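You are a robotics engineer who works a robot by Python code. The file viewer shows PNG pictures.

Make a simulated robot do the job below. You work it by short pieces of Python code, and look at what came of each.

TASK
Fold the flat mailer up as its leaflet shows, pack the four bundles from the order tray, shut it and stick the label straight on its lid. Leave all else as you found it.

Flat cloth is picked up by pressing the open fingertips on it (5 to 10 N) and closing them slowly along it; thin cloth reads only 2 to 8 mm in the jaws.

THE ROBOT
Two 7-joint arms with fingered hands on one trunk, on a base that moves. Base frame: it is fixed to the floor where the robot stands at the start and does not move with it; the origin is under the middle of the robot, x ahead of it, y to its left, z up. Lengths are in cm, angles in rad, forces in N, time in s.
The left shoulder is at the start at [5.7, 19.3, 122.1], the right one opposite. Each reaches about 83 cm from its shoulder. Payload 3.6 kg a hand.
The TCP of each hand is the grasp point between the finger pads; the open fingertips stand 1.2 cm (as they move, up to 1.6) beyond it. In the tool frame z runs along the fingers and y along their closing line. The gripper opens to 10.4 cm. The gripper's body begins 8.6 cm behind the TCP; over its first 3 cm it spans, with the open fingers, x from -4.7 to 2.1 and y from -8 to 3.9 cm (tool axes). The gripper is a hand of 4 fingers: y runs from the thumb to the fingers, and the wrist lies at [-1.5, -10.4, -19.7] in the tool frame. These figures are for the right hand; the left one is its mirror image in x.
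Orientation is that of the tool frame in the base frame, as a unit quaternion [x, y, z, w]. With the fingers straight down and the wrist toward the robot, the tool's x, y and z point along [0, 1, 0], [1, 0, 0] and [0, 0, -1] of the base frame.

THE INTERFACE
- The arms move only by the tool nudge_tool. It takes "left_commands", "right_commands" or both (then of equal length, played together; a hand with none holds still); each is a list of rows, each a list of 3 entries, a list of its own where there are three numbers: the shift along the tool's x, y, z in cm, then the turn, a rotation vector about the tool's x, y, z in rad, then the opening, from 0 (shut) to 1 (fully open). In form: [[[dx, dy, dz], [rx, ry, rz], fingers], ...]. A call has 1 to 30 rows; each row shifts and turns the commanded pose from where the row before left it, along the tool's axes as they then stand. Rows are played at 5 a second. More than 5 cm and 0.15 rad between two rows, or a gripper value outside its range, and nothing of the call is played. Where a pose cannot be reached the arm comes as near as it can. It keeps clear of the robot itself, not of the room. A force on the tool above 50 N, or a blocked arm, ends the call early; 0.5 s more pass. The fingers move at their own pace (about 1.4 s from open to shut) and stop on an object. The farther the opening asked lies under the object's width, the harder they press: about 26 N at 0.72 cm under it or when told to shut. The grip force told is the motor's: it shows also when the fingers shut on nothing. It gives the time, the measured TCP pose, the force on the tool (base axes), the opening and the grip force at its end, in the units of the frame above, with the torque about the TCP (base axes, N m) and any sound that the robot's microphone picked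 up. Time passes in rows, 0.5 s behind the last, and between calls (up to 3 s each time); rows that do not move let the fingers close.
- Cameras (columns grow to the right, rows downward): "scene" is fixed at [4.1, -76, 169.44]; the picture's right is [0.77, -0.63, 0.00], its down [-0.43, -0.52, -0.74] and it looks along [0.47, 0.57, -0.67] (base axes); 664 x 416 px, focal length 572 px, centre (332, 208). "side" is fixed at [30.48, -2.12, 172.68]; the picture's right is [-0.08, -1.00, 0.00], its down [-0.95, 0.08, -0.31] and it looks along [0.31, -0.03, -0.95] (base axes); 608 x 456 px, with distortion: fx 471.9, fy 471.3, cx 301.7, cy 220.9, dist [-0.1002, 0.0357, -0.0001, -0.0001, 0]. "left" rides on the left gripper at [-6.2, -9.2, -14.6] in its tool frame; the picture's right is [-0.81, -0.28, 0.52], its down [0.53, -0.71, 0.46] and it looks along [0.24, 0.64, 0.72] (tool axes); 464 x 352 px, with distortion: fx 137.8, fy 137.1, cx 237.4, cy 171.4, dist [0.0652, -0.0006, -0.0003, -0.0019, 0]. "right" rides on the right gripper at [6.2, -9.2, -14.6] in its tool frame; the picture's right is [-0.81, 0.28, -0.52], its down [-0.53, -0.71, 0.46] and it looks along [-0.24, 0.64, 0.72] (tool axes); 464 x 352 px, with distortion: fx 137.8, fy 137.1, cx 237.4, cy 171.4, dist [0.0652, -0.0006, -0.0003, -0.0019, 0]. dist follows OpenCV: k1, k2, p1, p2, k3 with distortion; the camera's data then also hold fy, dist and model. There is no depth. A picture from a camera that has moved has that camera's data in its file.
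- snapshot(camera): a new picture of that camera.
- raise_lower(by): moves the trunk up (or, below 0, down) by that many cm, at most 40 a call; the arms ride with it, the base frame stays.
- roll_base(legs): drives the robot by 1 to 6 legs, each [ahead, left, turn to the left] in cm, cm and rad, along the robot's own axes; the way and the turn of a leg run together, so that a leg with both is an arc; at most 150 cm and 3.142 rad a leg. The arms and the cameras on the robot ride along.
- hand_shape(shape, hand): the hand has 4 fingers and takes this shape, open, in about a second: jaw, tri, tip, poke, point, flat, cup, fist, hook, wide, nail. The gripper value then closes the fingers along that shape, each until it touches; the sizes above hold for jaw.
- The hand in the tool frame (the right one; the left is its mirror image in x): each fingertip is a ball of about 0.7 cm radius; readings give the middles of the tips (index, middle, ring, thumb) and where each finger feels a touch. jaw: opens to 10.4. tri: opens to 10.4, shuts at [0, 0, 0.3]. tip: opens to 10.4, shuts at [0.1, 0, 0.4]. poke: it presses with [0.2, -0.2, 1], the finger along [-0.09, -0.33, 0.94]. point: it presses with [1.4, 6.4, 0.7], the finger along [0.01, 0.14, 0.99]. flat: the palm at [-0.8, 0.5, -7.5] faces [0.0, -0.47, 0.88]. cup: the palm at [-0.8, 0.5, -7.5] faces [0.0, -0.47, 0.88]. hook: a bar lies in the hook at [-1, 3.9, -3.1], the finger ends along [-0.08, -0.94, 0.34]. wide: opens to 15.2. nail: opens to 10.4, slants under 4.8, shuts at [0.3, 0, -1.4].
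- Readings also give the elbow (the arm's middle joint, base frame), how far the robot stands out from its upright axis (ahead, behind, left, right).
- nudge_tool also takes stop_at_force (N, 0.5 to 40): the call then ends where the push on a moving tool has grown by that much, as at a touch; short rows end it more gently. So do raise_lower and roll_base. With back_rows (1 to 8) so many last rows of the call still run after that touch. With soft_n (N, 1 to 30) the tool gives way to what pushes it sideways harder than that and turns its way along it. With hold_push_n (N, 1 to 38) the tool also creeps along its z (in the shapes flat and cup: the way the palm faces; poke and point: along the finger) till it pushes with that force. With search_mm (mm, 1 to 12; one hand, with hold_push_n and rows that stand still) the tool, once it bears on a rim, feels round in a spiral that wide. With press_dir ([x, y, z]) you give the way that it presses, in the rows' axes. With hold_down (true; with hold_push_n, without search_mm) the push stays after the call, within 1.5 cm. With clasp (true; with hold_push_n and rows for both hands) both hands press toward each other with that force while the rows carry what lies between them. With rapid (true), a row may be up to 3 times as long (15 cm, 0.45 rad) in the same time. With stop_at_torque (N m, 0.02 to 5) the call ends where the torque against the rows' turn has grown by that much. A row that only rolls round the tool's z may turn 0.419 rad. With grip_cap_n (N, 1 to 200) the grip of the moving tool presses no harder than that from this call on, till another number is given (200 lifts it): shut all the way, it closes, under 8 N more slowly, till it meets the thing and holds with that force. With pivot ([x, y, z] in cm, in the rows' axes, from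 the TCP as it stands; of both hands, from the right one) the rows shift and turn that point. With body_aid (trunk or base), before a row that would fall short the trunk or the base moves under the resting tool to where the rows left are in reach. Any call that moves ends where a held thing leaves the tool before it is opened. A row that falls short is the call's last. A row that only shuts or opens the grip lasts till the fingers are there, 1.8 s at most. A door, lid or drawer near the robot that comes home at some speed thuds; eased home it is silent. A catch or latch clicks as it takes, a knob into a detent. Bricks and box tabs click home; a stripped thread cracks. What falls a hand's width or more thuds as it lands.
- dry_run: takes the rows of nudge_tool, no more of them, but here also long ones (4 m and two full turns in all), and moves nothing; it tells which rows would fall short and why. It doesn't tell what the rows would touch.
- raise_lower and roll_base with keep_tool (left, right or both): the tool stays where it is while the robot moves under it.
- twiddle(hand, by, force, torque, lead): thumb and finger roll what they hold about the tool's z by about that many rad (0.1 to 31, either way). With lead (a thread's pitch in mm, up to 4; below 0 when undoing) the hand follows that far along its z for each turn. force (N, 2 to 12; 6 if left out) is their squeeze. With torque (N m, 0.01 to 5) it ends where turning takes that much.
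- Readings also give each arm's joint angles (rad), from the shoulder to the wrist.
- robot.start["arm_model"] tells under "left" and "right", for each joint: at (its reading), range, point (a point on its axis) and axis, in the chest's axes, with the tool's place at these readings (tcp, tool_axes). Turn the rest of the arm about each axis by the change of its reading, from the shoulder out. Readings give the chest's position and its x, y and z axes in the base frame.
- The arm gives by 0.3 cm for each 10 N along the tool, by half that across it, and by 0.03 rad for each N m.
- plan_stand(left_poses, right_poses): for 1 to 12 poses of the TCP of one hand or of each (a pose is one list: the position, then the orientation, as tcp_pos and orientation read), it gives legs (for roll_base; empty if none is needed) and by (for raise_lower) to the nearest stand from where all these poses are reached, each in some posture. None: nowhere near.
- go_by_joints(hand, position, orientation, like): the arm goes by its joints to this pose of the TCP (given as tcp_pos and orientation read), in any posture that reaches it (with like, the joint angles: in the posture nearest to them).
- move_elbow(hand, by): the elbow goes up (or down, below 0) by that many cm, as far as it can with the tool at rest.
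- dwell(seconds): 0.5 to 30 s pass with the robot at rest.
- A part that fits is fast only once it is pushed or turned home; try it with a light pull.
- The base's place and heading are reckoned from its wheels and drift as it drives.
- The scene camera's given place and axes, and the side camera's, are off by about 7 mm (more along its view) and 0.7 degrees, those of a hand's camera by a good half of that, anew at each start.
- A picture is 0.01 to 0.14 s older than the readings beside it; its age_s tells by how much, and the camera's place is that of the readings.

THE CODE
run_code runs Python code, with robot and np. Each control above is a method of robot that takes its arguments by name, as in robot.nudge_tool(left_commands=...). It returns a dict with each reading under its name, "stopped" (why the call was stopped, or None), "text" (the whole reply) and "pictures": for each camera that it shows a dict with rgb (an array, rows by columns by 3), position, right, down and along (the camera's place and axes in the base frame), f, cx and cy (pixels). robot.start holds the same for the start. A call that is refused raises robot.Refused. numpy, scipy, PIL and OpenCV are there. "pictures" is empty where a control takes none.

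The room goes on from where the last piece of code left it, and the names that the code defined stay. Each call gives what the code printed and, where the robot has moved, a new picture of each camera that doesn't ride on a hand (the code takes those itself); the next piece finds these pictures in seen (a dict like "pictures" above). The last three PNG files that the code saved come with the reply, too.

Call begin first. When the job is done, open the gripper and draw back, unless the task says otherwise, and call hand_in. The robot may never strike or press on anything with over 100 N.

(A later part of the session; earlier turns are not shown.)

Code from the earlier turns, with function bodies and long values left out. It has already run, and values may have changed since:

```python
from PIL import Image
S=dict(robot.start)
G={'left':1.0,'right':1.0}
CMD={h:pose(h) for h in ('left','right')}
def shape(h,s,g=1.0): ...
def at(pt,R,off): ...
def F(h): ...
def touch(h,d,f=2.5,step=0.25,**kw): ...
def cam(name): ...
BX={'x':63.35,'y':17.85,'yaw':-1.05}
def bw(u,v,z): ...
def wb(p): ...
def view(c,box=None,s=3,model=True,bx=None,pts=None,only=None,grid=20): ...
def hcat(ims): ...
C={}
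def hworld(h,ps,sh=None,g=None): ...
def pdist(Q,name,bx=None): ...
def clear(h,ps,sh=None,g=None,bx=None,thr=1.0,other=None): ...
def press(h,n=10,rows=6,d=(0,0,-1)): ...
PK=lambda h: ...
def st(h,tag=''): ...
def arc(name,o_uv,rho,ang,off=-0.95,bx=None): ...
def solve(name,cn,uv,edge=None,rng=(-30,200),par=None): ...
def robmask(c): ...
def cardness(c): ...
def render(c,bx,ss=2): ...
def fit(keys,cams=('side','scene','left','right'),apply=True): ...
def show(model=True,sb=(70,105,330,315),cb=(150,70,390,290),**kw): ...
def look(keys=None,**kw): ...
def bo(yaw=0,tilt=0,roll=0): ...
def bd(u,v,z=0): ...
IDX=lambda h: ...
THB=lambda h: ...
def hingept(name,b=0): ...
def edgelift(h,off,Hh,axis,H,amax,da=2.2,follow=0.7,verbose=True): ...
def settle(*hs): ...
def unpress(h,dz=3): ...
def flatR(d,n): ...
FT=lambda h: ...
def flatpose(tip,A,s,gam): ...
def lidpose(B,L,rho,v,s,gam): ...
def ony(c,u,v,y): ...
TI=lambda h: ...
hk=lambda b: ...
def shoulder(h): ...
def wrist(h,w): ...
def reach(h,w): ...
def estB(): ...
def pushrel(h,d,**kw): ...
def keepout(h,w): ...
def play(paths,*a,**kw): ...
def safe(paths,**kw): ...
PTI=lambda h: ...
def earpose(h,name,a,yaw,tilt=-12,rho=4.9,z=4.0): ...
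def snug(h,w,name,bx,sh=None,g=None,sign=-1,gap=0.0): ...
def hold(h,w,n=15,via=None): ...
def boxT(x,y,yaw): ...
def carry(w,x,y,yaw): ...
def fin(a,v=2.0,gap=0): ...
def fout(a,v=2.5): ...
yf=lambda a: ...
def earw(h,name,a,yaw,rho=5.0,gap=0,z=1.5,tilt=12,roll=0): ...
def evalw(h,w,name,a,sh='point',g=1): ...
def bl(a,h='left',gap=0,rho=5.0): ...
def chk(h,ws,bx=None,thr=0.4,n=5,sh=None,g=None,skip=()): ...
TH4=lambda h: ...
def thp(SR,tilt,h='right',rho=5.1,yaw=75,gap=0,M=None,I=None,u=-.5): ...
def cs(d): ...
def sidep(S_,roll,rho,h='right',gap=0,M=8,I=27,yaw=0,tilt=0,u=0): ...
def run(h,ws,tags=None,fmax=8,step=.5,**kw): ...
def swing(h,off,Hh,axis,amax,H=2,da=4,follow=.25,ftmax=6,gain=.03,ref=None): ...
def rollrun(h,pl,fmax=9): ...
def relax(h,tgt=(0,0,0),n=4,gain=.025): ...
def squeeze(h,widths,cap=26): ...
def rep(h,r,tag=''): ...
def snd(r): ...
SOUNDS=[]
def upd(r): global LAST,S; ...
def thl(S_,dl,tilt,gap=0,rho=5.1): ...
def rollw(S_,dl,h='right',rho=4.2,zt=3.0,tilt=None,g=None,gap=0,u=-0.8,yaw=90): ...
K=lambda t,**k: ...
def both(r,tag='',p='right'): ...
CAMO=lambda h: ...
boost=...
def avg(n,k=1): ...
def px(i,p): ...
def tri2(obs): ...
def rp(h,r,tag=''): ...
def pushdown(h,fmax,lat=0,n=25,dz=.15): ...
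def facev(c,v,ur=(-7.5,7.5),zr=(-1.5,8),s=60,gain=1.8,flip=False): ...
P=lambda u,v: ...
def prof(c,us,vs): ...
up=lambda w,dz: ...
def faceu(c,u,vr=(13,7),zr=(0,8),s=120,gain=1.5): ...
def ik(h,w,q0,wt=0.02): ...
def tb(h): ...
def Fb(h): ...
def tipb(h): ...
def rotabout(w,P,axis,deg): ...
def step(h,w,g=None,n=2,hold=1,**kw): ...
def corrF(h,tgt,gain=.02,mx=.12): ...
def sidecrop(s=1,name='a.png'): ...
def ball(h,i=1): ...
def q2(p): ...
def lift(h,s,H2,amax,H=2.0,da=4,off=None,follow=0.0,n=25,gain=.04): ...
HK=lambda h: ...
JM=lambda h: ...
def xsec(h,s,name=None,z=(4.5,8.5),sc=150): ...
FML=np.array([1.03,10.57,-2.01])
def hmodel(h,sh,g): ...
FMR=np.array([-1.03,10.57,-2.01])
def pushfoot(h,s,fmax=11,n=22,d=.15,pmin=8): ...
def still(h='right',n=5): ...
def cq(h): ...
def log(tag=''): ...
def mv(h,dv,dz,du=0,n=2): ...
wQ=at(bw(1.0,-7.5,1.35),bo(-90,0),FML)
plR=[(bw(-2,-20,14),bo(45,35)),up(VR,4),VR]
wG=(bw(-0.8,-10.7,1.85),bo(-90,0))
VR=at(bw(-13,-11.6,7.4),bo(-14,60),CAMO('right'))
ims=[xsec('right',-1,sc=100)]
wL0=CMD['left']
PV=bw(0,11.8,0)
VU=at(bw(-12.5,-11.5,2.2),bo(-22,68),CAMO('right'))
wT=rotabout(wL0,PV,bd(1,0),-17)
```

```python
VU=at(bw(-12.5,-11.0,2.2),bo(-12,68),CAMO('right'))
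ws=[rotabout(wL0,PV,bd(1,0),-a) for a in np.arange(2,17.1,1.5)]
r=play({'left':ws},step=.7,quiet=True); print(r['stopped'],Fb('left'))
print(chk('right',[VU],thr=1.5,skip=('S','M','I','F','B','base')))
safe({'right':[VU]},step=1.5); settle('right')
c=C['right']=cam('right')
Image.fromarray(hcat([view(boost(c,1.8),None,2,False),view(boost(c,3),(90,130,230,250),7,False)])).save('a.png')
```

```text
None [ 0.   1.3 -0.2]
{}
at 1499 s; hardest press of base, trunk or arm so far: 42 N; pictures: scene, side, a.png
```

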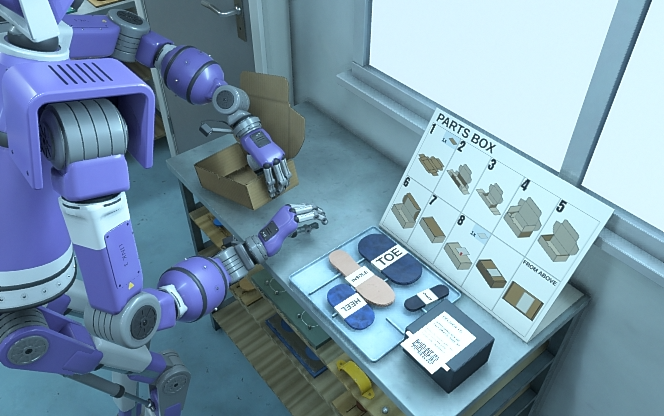

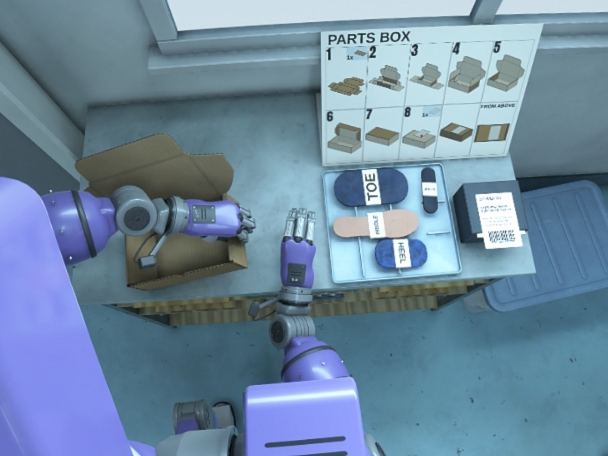

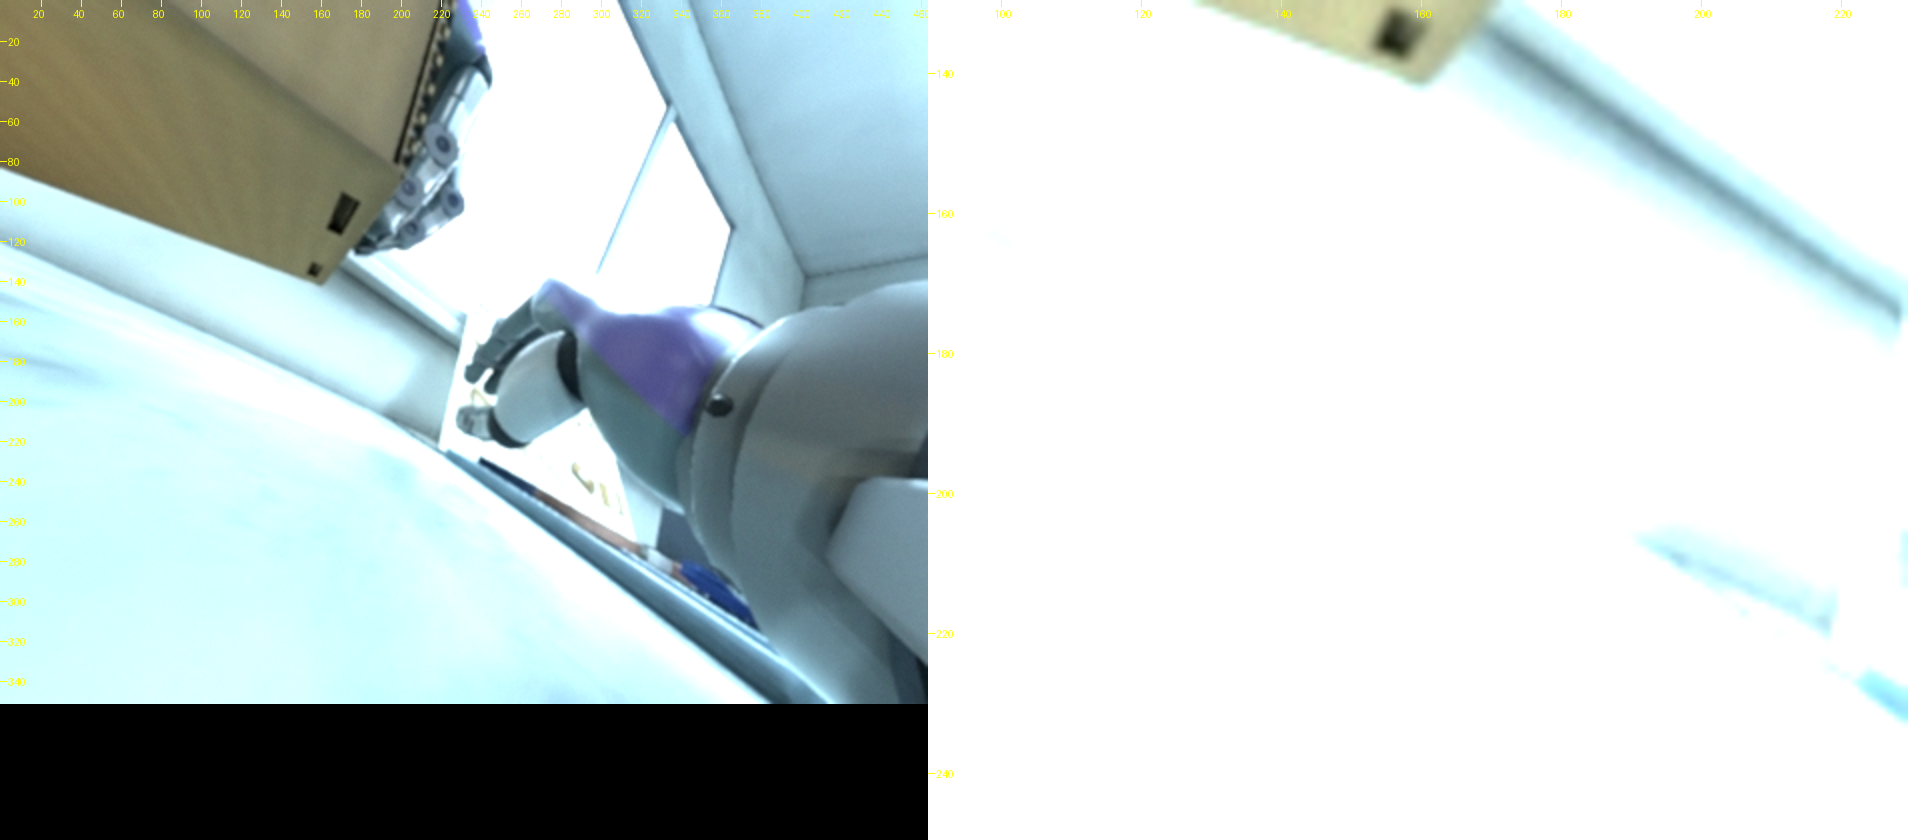

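```python
VU2=at(bw(-8.8,-11.0,3.2),bo(-8,72),CAMO('right'))
print(chk('right',[VU2],thr=1.5,skip=('S','M','I','F','B','base')))
safe({'right':[VU2]},step=1.0); settle('right')
ims=[cam('right') for _ in range(6)]; c=dict(ims[0]); c['rgb']=np.mean([np.asarray(i['rgb'],float) for i in ims],0).astype(np.uint8); C['right']=c
g=dict(c); g['rgb']=(255*(np.clip(np.mean([np.asarray(i['rgb'],float) for i in ims],0)/110,0,1))**.7).astype(np.uint8)
Image.fromarray(hcat([view(boost(c,1.8),None,2,False),view(g,(130,30,230,140),8,False)])).save('a.png')
```

```text
{'table-cam': (-0.3, 0), 'table-wrist': (-1.2, 0)}
at 1500 s; hardest press of base, trunk or arm so far: 42 N; pictures: scene, side, a.png
```

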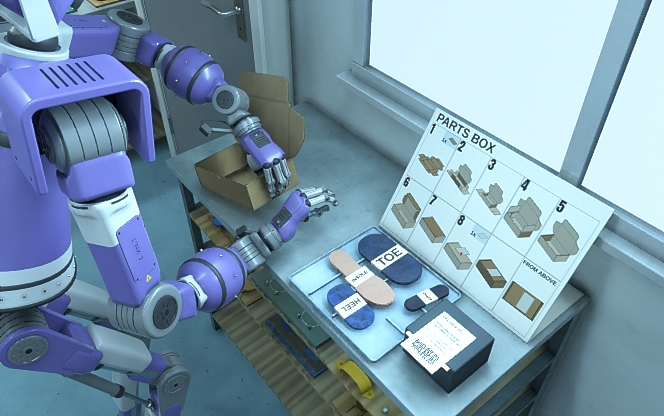

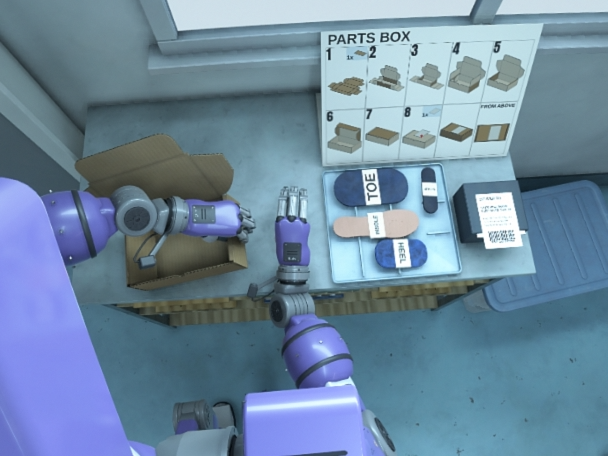

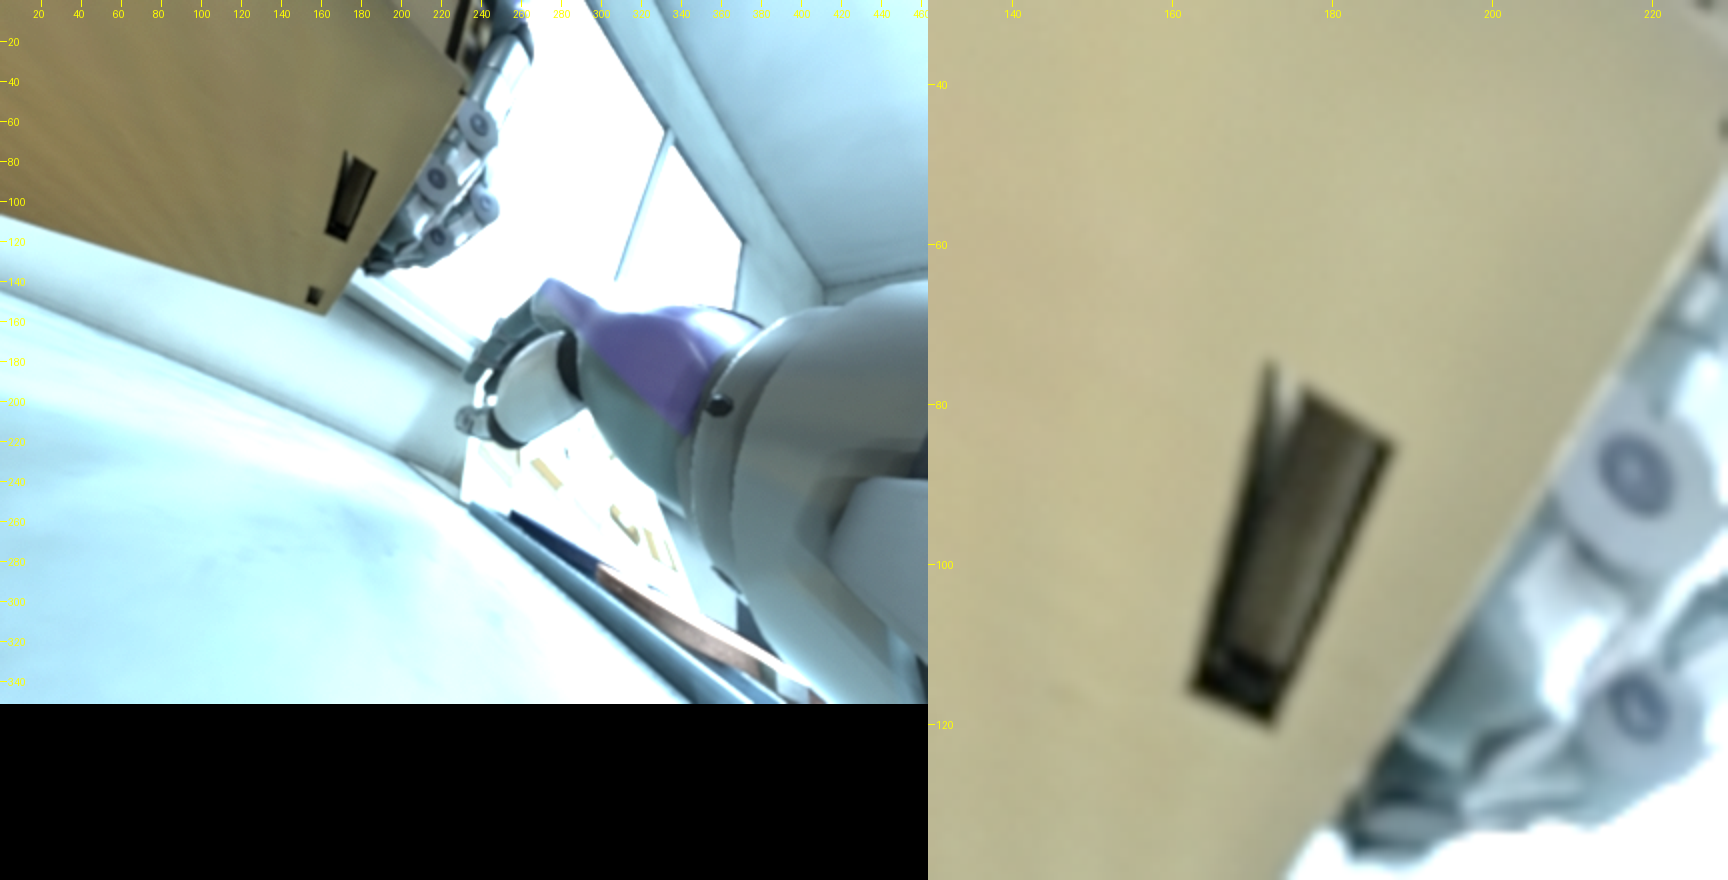

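```python
print(Fb('right'))
def gchk(h,ws,lim=0.2,**kw):
    kw.setdefault('thr',1.0); d=chk(h,ws,**kw); bad={k:v for k,v in d.items() if v[0]<lim}
    if bad: raise RuntimeError('clearance %s'%bad)
    return d
safe({'right':[up(VU,1),VR]},step=1.5)
r=play({'left':ws[::-1][1:]+[wL0]},step=.7,quiet=True); settle('left'); print(r['stopped'],Fb('left'),tb('left'))
look(); fit(['x','y','yaw'],cams=('side','scene')); print(tb('left'))
FR_=np.array([-3.24,9.73,-2.48])
wP=at(bw(-5.2,-9.9,7.35),bo(90,27),FR_)
print({str(k):v for k,v in clear('right',wP,'flat',1,thr=1.5,other=True).items()},reach('right',wP),np.round(wrist('right',wP)))
Image.fromarray(hcat([view(C['side'],(70,105,330,315),3.4),xsec('right',-1)])).save('a.png')
```

```text
[-0.1  0.8 -0.2]
None [ 1.2 -0.4  2.2] [[-1.36, -10.8, 1.52], [0.22, -10.7, 1.65], [1.76, -10.69, 1.89], [-0.85, -9.9, 1.68]]
fit {'x': 57.21, 'y': 17.87, 'yaw': 3.47} +- [0.05 0.08 0.34]
[[-1.52, -11.37, 1.52], [0.06, -11.32, 1.65], [1.6, -11.38, 1.89], [-0.98, -10.49, 1.68]]
{'F-mid': 0.0, 'FR-mid': 0.3, 'SR-mid': 0.1, 'MR-mid': -0.4, 'IR-mid': -0.4, 'HH mid/index': 1.3} 48.7 [ 52. -18.  90.]
at 1505 s; hardest press of base, trunk or arm so far: 42 N; pictures: scene, side, b.png, a.png
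```

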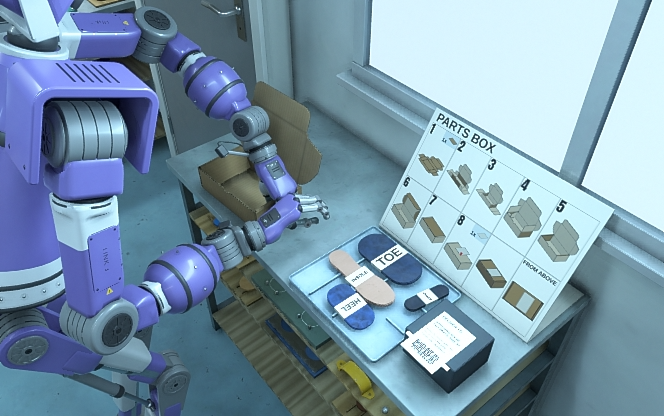

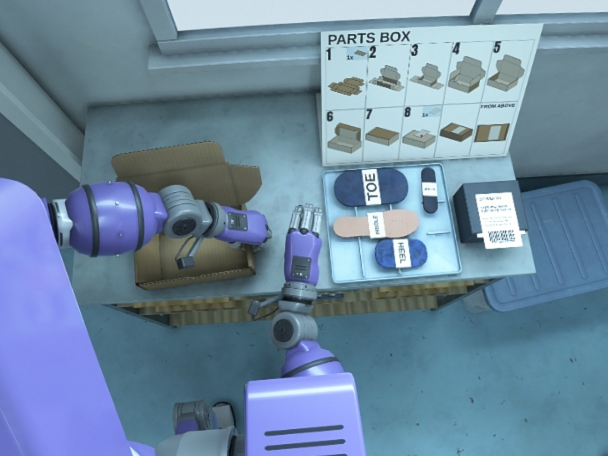

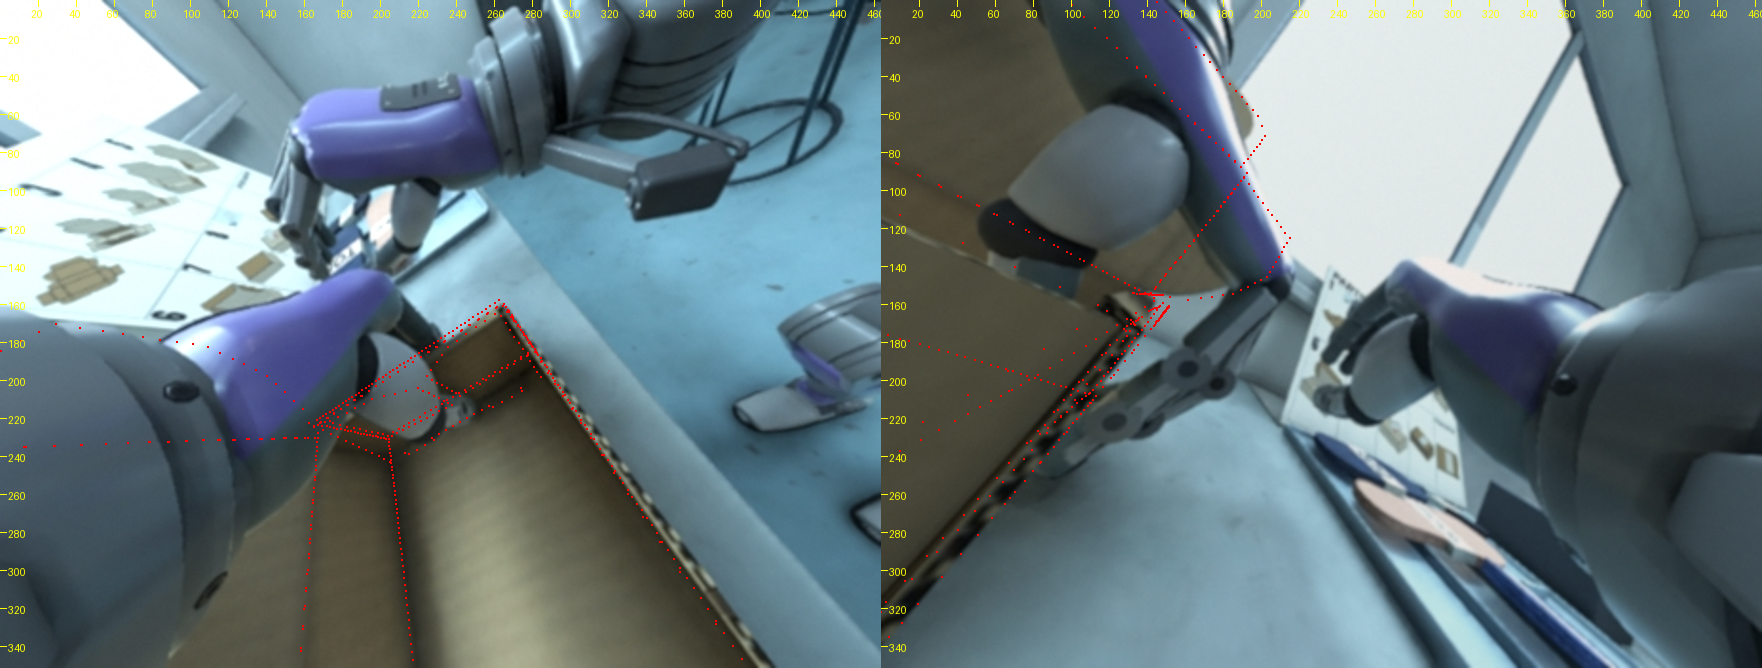

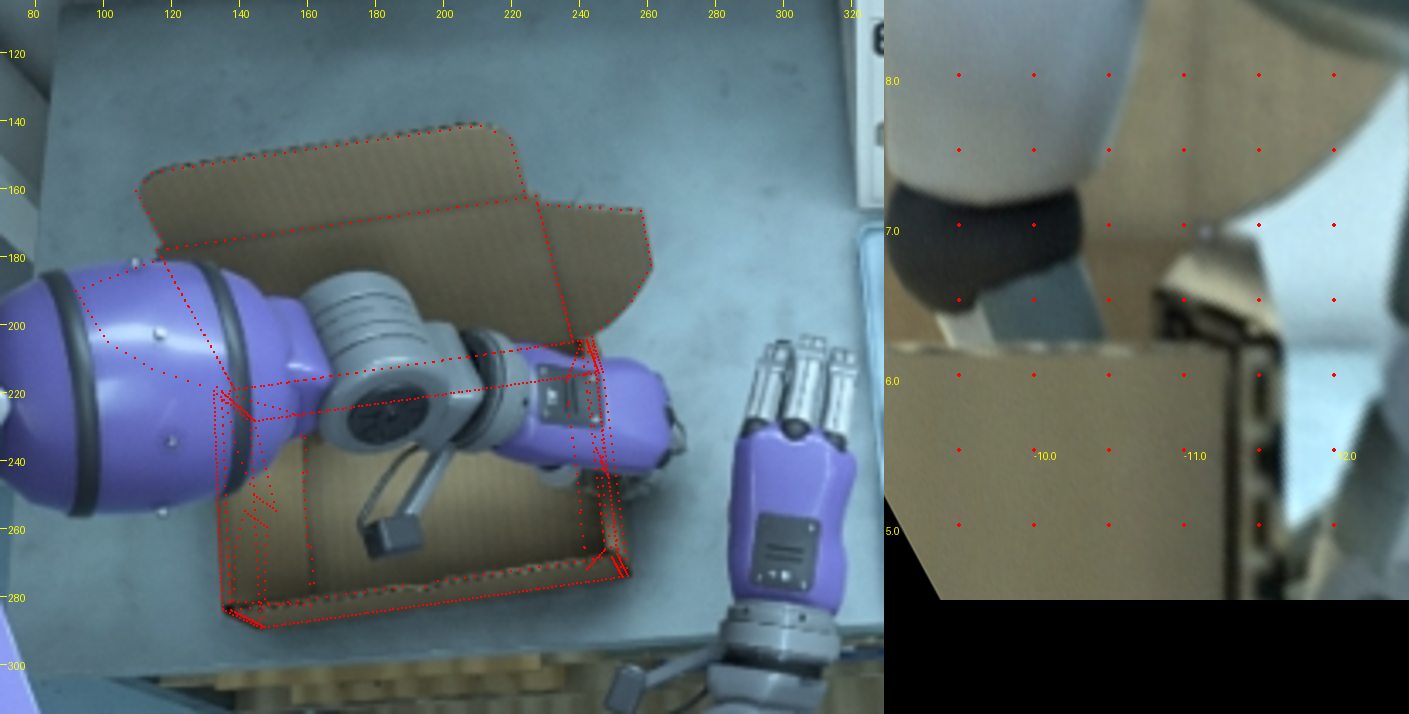

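```python
TF=np.array([[1.24,9.61,-2.5],[-1.03,10.57,-2.01],[-3.24,9.73,-2.48],[4.09,5.73,-4.74]])
for roll in (10,-10):
    w=at(bw(-5.0,-9.9,7.35),bo(88,27,roll),FR_); tt=np.round([wb(w[0]+w[1].apply(t)) for t in TF],1); print(roll,tt.tolist())
    if tt[1][2]>tt[2][2]: wP=w
print({str(k):v for k,v in clear('right',wP,'flat',1,thr=1.5,other=True).items()})
a1=(wP[0]+bd(-3,-8,9),bo(80,25))
plR=[(VR[0]+bd(0,-3,4),VR[1]),(bw(-5,-25,13),bo(40,35)),a1]
print(gchk('right',plR,lim=1.0)); safe({'right':plR}); shape('right','flat')
pl2=[(wP[0]+bd(-1,0,3.5),wP[1]),up(wP,1.5)]; print(gchk('right',pl2,lim=.5)); safe({'right':pl2},step=1.5)
r=step('left',CMD['left'],g=0,n=1,hold=4,grip_cap_n=3); print(Fb('left'),S['left_grasp_force'])
r=touch('right',[0,0,-2.0],f=2,step=.2); print(Fb('right'),tb('right'))
for i in range(20):
    f=Fb('right'); r=mv('right',np.clip((f[1]+1)*.04,-.1,.1),-.25,du=np.clip(f[0]*.03,-.08,.08),n=1)
    print(i,'P',Fb('right'),[a[1:] if a else None for a in tb('right')],S['right_fingertips'][2],'L',Fb('left'),[a[1:] for a in tb('left') if a])
    if r['stopped'] or F('right')[2]>27 or SOUNDS or np.linalg.norm(F('right')[:2])>8 or (i>2 and F('right')[2]<2): break
```

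```text
10 [[-9.4, -9.9, 8.1], [-7.1, -8.9, 7.7], [-5.0, -9.9, 7.3], [-12.3, -14.2, 8.8]]
-10 [[-9.4, -9.9, 6.5], [-7.1, -8.9, 6.9], [-5.0, -9.9, 7.3], [-12.4, -14.2, 6.3]]
{'F-mid': 0.2, 'FR-mid': 0.3, 'SR-mid': 0.1, 'MR-mid': -0.4, 'IR-mid': -0.4, 'HH mid/index': 1.1}
{}
{'HH mid/index': (1.0, 1), 'MR-mid': (1.0, 1), 'IR-mid': (1.0, 1)}
[ 0.1 -1.8  2. ] 3.4
[-0.6 -0.4 -0.5] [None, None, [-4.76, -10.76, 6.85], None]
0 P [0.5 1.2 4.2] [None, None, [-10.68, 6.78], None] [-3.22, 9.86, -2.5] L [ 0.1 -0.1  0.8] [[-11.3, 1.53], [-11.35, 1.9], [-10.32, 1.5]]
1 P [-0.1  2.   6.7] [None, None, [-10.63, 6.99], None] [-3.31, 9.76, -2.46] L [-0.3 -0.3  2.4] [[-11.37, 1.51], [-11.27, 1.97], [-10.44, 1.61]]
2 P [0.4 0.3 9.9] [None, None, [-10.75, 6.72], None] [-3.18, 9.76, -2.47] L [-0.  -0.6  0.3] [[-11.64, 1.47], [-11.62, 1.94], [-10.64, 1.61]]
3 P [ 0.   0.2 11.9] [None, None, [-10.91, 6.69], None] [-3.18, 9.76, -2.47] L [0.8 0.6 0.1] [[-11.62, 1.43], [-11.61, 1.97], [-10.61, 1.65]]
4 P [-1.8 -0.5 14.4] [None, [-8.62, 6.37], [-10.69, 6.69], None] [-3.2, 9.96, -2.43] L [ 0.8 -0.5 -0.6] [[-11.64, 1.49], [-11.55, 1.86], [-10.61, 1.62]]
5 P [-0.1  1.1 17.9] [None, [-8.74, 6.54], [-10.77, 6.83], None] [-3.25, 9.85, -2.47] L [ 1.  -0.7  1.2] [[-11.6, 1.51], [-11.6, 1.8], [-10.71, 1.63]]
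6 P [-1.2  0.3 19.3] [None, [-8.64, 6.31], [-10.81, 6.8], None] [-3.25, 9.85, -2.47] L [1.8 0.7 0. ] [[-11.57, 1.45], [-11.66, 1.89], [-10.6, 1.61]]
7 P [-1.4  1.4 21.6] [None, None, [-10.83, 6.78], None] [-3.36, 9.78, -2.53] L [ 1.2  0.  -0.6] [[-11.57, 1.46], [-11.57, 1.78], [-10.71, 1.67]]
8 P [-0.3  2.  25.1] [None, [-8.52, 6.42], [-10.77, 6.86], None] [-3.25, 9.96, -2.53] L [ 1.5 -0.5 -0.4] [[-11.62, 1.47], [-11.59, 1.86], [-10.72, 1.62]]
9 P [-0.3  1.1 27.4] [None, [-8.39, 6.21], [-10.77, 6.7], None] [-3.25, 9.96, -2.53] L [ 1.8 -0.6 -1.4] [[-11.58, 1.39], [-11.58, 1.83], [-10.67, 1.72]]
at 1530 s; hardest press of base, trunk or arm so far: 42 N; pictures: scene, side
```

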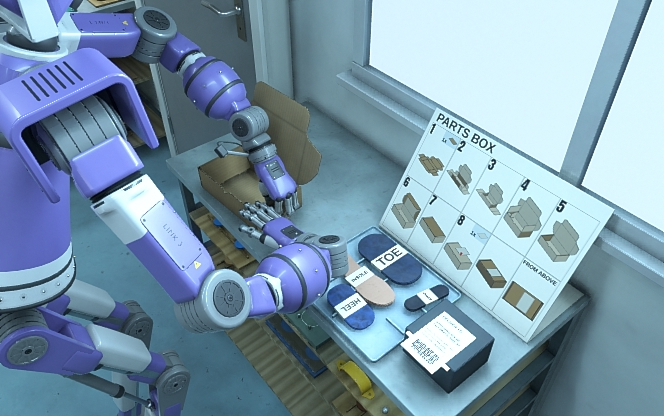

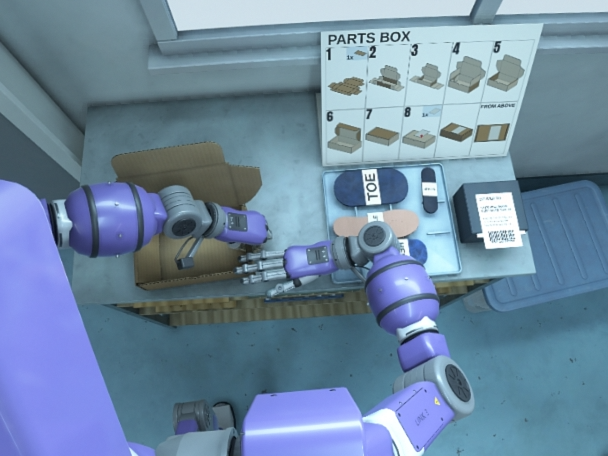

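```python
cp=bw(-4.9,-10.8,6.75)
for i in range(3):
    w=rotabout(CMD['right'],cp,bd(0,1),4); r=step('right',w,n=2,hold=3); print('P',Fb('right'),tb('right'))
for i in range(8):
    if F('right')[2]>30 or SOUNDS or F('right')[2]<5: break
    f=Fb('right'); r=mv('right',np.clip((f[1]+1)*.04,-.1,.1),-.25,du=np.clip(f[0]*.03,-.08,.08),n=1)
    print(i,'P',Fb('right'),tb('right'),S['right_fingertips'][2],'L',Fb('left'))
c=C['left']=cam('left'); Image.fromarray(view(boost(c,2),(195,125,305,225),9,False)).save('a.png')
```

```text
P [ 2.  -0.3 27.1] [None, [-6.98, -8.41, 6.41], [-4.83, -10.7, 6.68], None]
P [ 3.1  1.3 26. ] [None, [-6.9, -8.5, 6.42], [-4.69, -10.92, 6.8], None]
P [ 3.  -0.9 25.6] [None, None, [-4.86, -10.79, 6.8], None]
0 P [ 2.4  0.7 27.8] [None, None, [-4.82, -10.75, 6.72], None] [-3.15, 10.05, -2.75] L [ 0.6 -0.7 -0.3]
1 P [ 1.9 -0.8 30.2] [None, [-6.95, -8.42, 6.57], [-4.84, -10.78, 6.98], None] [-3.25, 10.02, -2.82] L [ 0.9 -0.6 -0.3]
at 1537 s; hardest press of base, trunk or arm so far: 42 N; pictures: scene, side, a.png
```

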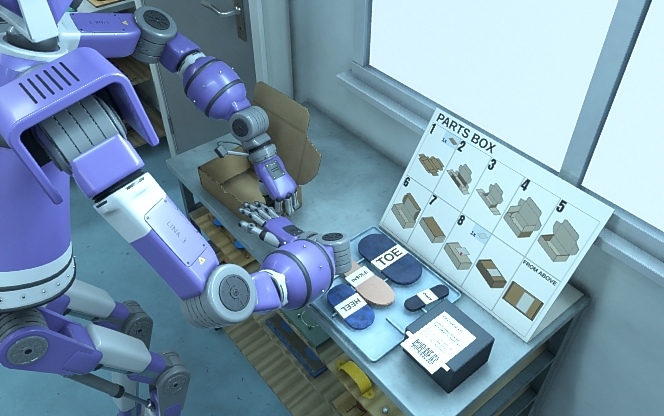

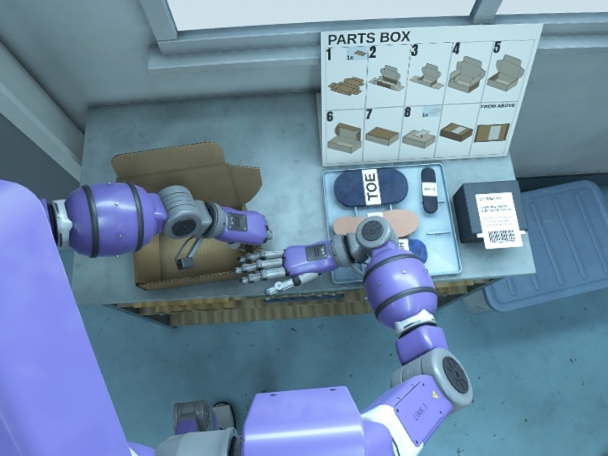

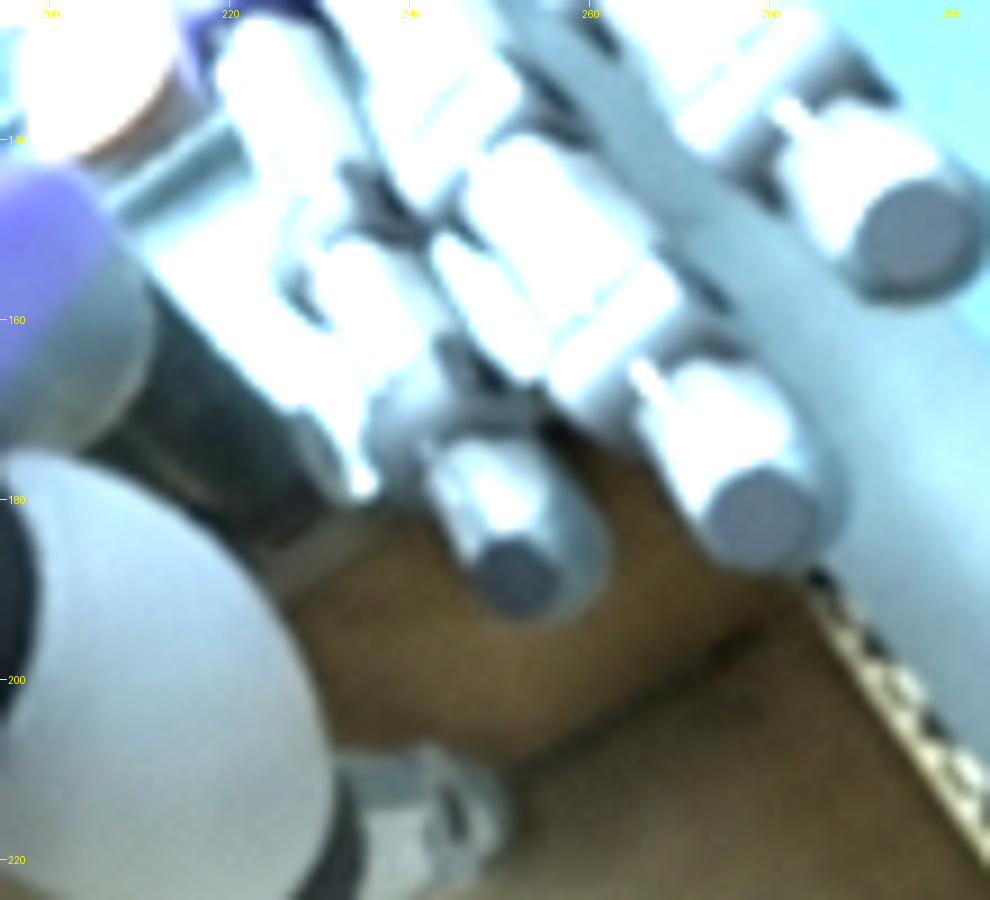

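```python
r=step('left',CMD['left'],g=0,n=1,hold=5,grip_cap_n=30); print(Fb('left'),S['left_grasp_force'],'P',Fb('right'),tb('right'))
for i in range(3): mv('right',0,.8,n=2)
safe({'right':[(CMD['right'][0]+bd(-1,0,2),CMD['right'][1]),a1]}); shape('right','jaw'); G['right']=.15
VR=at(bw(-13,-11.3,7.4),bo(-14,60),CAMO('right'))
plR=[(bw(-5,-25,13),bo(40,35)),(VR[0]+bd(0,-3,4),VR[1]),VR]
print(gchk('right',plR,lim=1.0)); safe({'right':plR},grip=.15); settle('right')
X=xsec('right',-1,sc=200,z=(5,8)); c=C['left']=cam('left')
Image.fromarray(hcat([X,view(boost(c,2),(205,145,295,225),9,False)])).save('a.png'); print(S['time_s'])
```

```text
[ 0.   1.7 -3.3] 25.4 P [-0.6 -3.  28.9] [None, [-7.09, -8.46, 6.51], [-4.71, -10.83, 6.92], None]
{}
1549.2
at 1549 s; hardest press of base, trunk or arm so far: 42 N; pictures: scene, side, a.png
```

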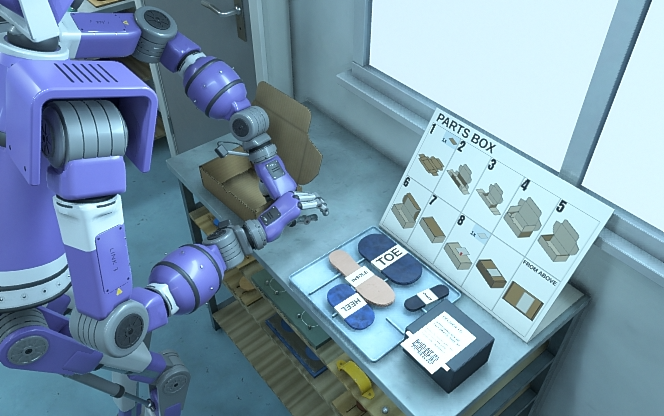

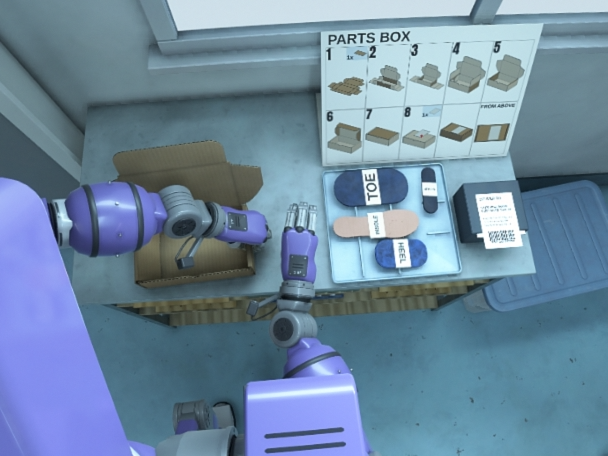

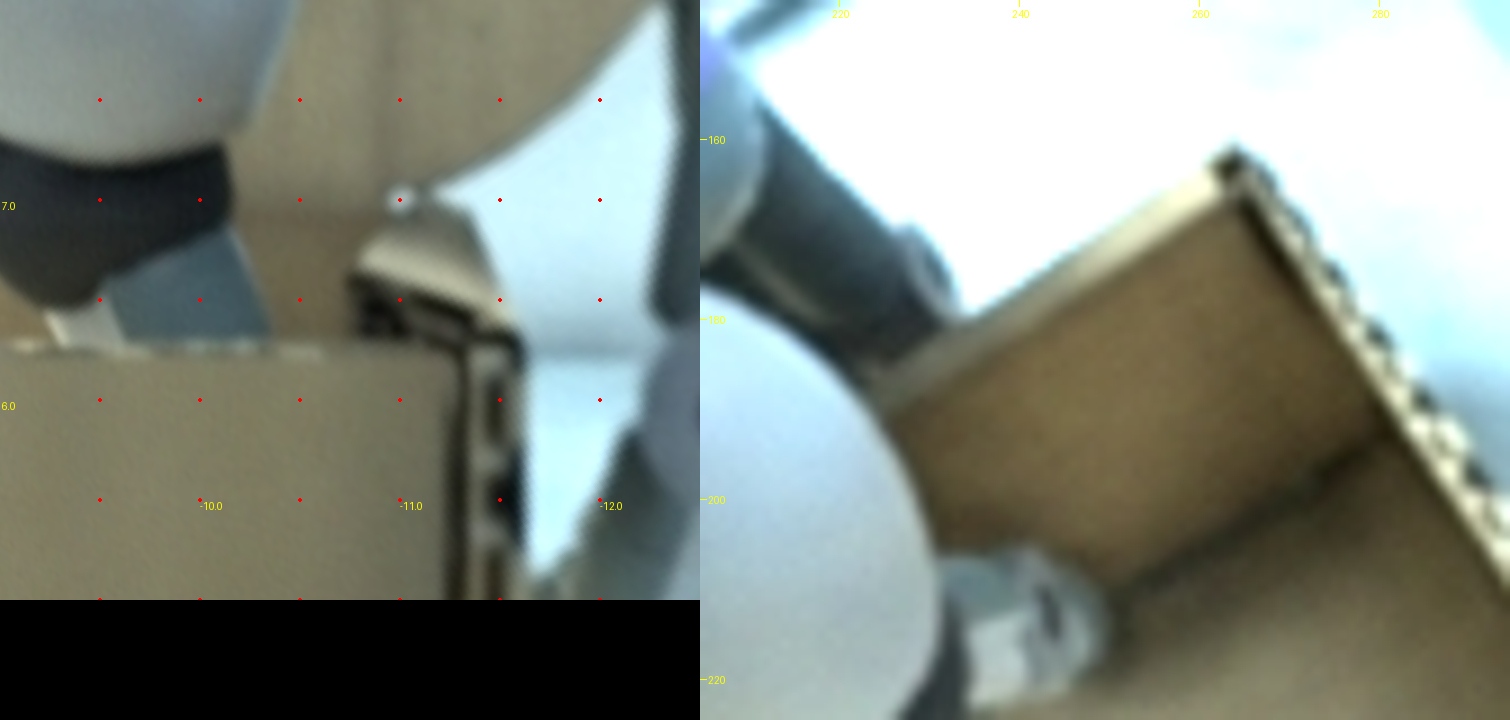

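```python
r=step('left',CMD['left'],g=.35,n=1,hold=3,grip_cap_n=14); print(Fb('left'),tb('left'))
safe({'left':[up(CMD['left'],9)]},step=1.2)
look(); fit(['x','y','yaw'],cams=('side','scene'))
wQ=at(bw(1.0,-7.5,1.35),bo(-90,0),FML)
safe({'left':[(wQ[0]+bd(0,6,11),wQ[1])]}); shape('left','flat')
wP=at(bw(0.6,-7.7,6.75),bo(90,27),FMR); a1=(wP[0]+bd(-1,-5,10),bo(85,22))
plR=[(VR[0]+bd(0,-3,4),VR[1]),(bw(-5,-25,13),bo(40,35)),a1]
print(gchk('right',plR,lim=1.0)); safe({'right':plR}); shape('right','flat')
pl2=[up(wP,4),up(wP,2.0)]; print(gchk('right',pl2,lim=.3)); safe({'right':pl2},step=1.5)
r=touch('right',[0,0,-2.4],f=2,step=.2); still(); print(Fb('right'),tb('right'))
for i in range(4):
    f=Fb('right')
    if abs(f[2]-4.5)<.8: break
    mv('right',0,np.clip((f[2]-4.5)*.06,-.2,.2),n=1)
pl3=[(wQ[0]+bd(0,3,5),wQ[1]),wQ]; print(chk('left',pl3,thr=1.0))
safe({'left':pl3},step=1.5); settle('left'); log()
r=play({'left':[(CMD['left'][0]+bd(0,-.9,0),CMD['left'][1])]},step=.4,quiet=True)
for i in range(16):
    mv('left',-.13,0,n=1); log(i)
    if Fb('left')[1]>3.6 or SOUNDS or F('right')[2]<2: break
```

```text
[-0.6  0.2  0.5] []
fit {'x': 57.41, 'y': 17.83, 'yaw': 2.43} +- [0.06 0.07 0.38]
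{}
{}
[0.4 0.4 2.1] [[-1.77, -10.9, 7.03], None, [2.63, -11.06, 6.96], None]
{'HH mid/mid': (1.6, 1), 'base-mid': (0.0, 1), 'base-index': (0.4, 1), 'IR-mid': (0.7, 1), 'table-mid': (0.3, 1), 'table-index': (0.7, 1)}
 Q cmd [-7.5   1.35] [-0.3  0.2 -0.5] [] | P cmd [-7.78  6.7 ] [-0.6  0.5  4.3] [[-10.9, 6.78], [-10.98, 6.84]]
0 Q cmd [-8.53  1.35] [-0.5  0.   0.2] [] | P cmd [-7.78  6.7 ] [-0.5 -0.1  4. ] [[-10.94, 6.86], [-10.98, 6.86]]
1 Q cmd [-8.66  1.35] [ 0.4 -0.3  0.2] [] | P cmd [-7.78  6.7 ] [-1.   0.2  4.8] [[-10.96, 6.83], [-10.9, 6.76]]
2 Q cmd [-8.79  1.35] [-0.5  0.3  0.7] [] | P cmd [-7.78  6.7 ] [0.1 1.3 3.1] [[-10.97, 6.93], [-11.02, 6.94]]
3 Q cmd [-8.92  1.35] [-0.2 -0.2 -0.4] [] | P cmd [-7.78  6.7 ] [-0.1  2.   8.6] [[-10.96, 6.79]]
4 Q cmd [-9.05  1.35] [ 0.4 -0.5 -0.4] [] | P cmd [-7.78  6.7 ] [ 0.9 -0.5  2. ] [[-10.89, 6.73], [-10.75, 6.81]]
5 Q cmd [-9.18  1.35] [-0.2 -0.2  0. ] [] | P cmd [-7.78  6.7 ] [-0.5  1.1  6.6] [[-10.91, 6.81]]
6 Q cmd [-9.31  1.35] [ 0.3  0.8 -0.1] [] | P cmd [-7.78  6.7 ] [-1.4  1.1  4.7] [[-10.96, 6.82]]
7 Q cmd [-9.44  1.35] [-0.8  0.4  0.7] [] | P cmd [-7.78  6.7 ] [-0.6  0.8  3.8] [[-11.12, 6.87], [-11.1, 6.82]]
8 Q cmd [-9.57  1.35] [-0.9  1.3 -0.3] [[-9.99, 1.31]] | P cmd [-7.78  6.7 ] [-0.6 -0.3  2.4] [[-10.99, 6.73]]
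9 Q cmd [-9.7   1.35] [-0.7  1.   0.5] [[-10.34, 0.99]] | P cmd [-7.78  6.7 ] [0.4 0.6 1.3] [[-11.11, 6.74]]
at 1588 s; hardest press of base, trunk or arm so far: 42 N; pictures: scene, side, a.png, b.png
```

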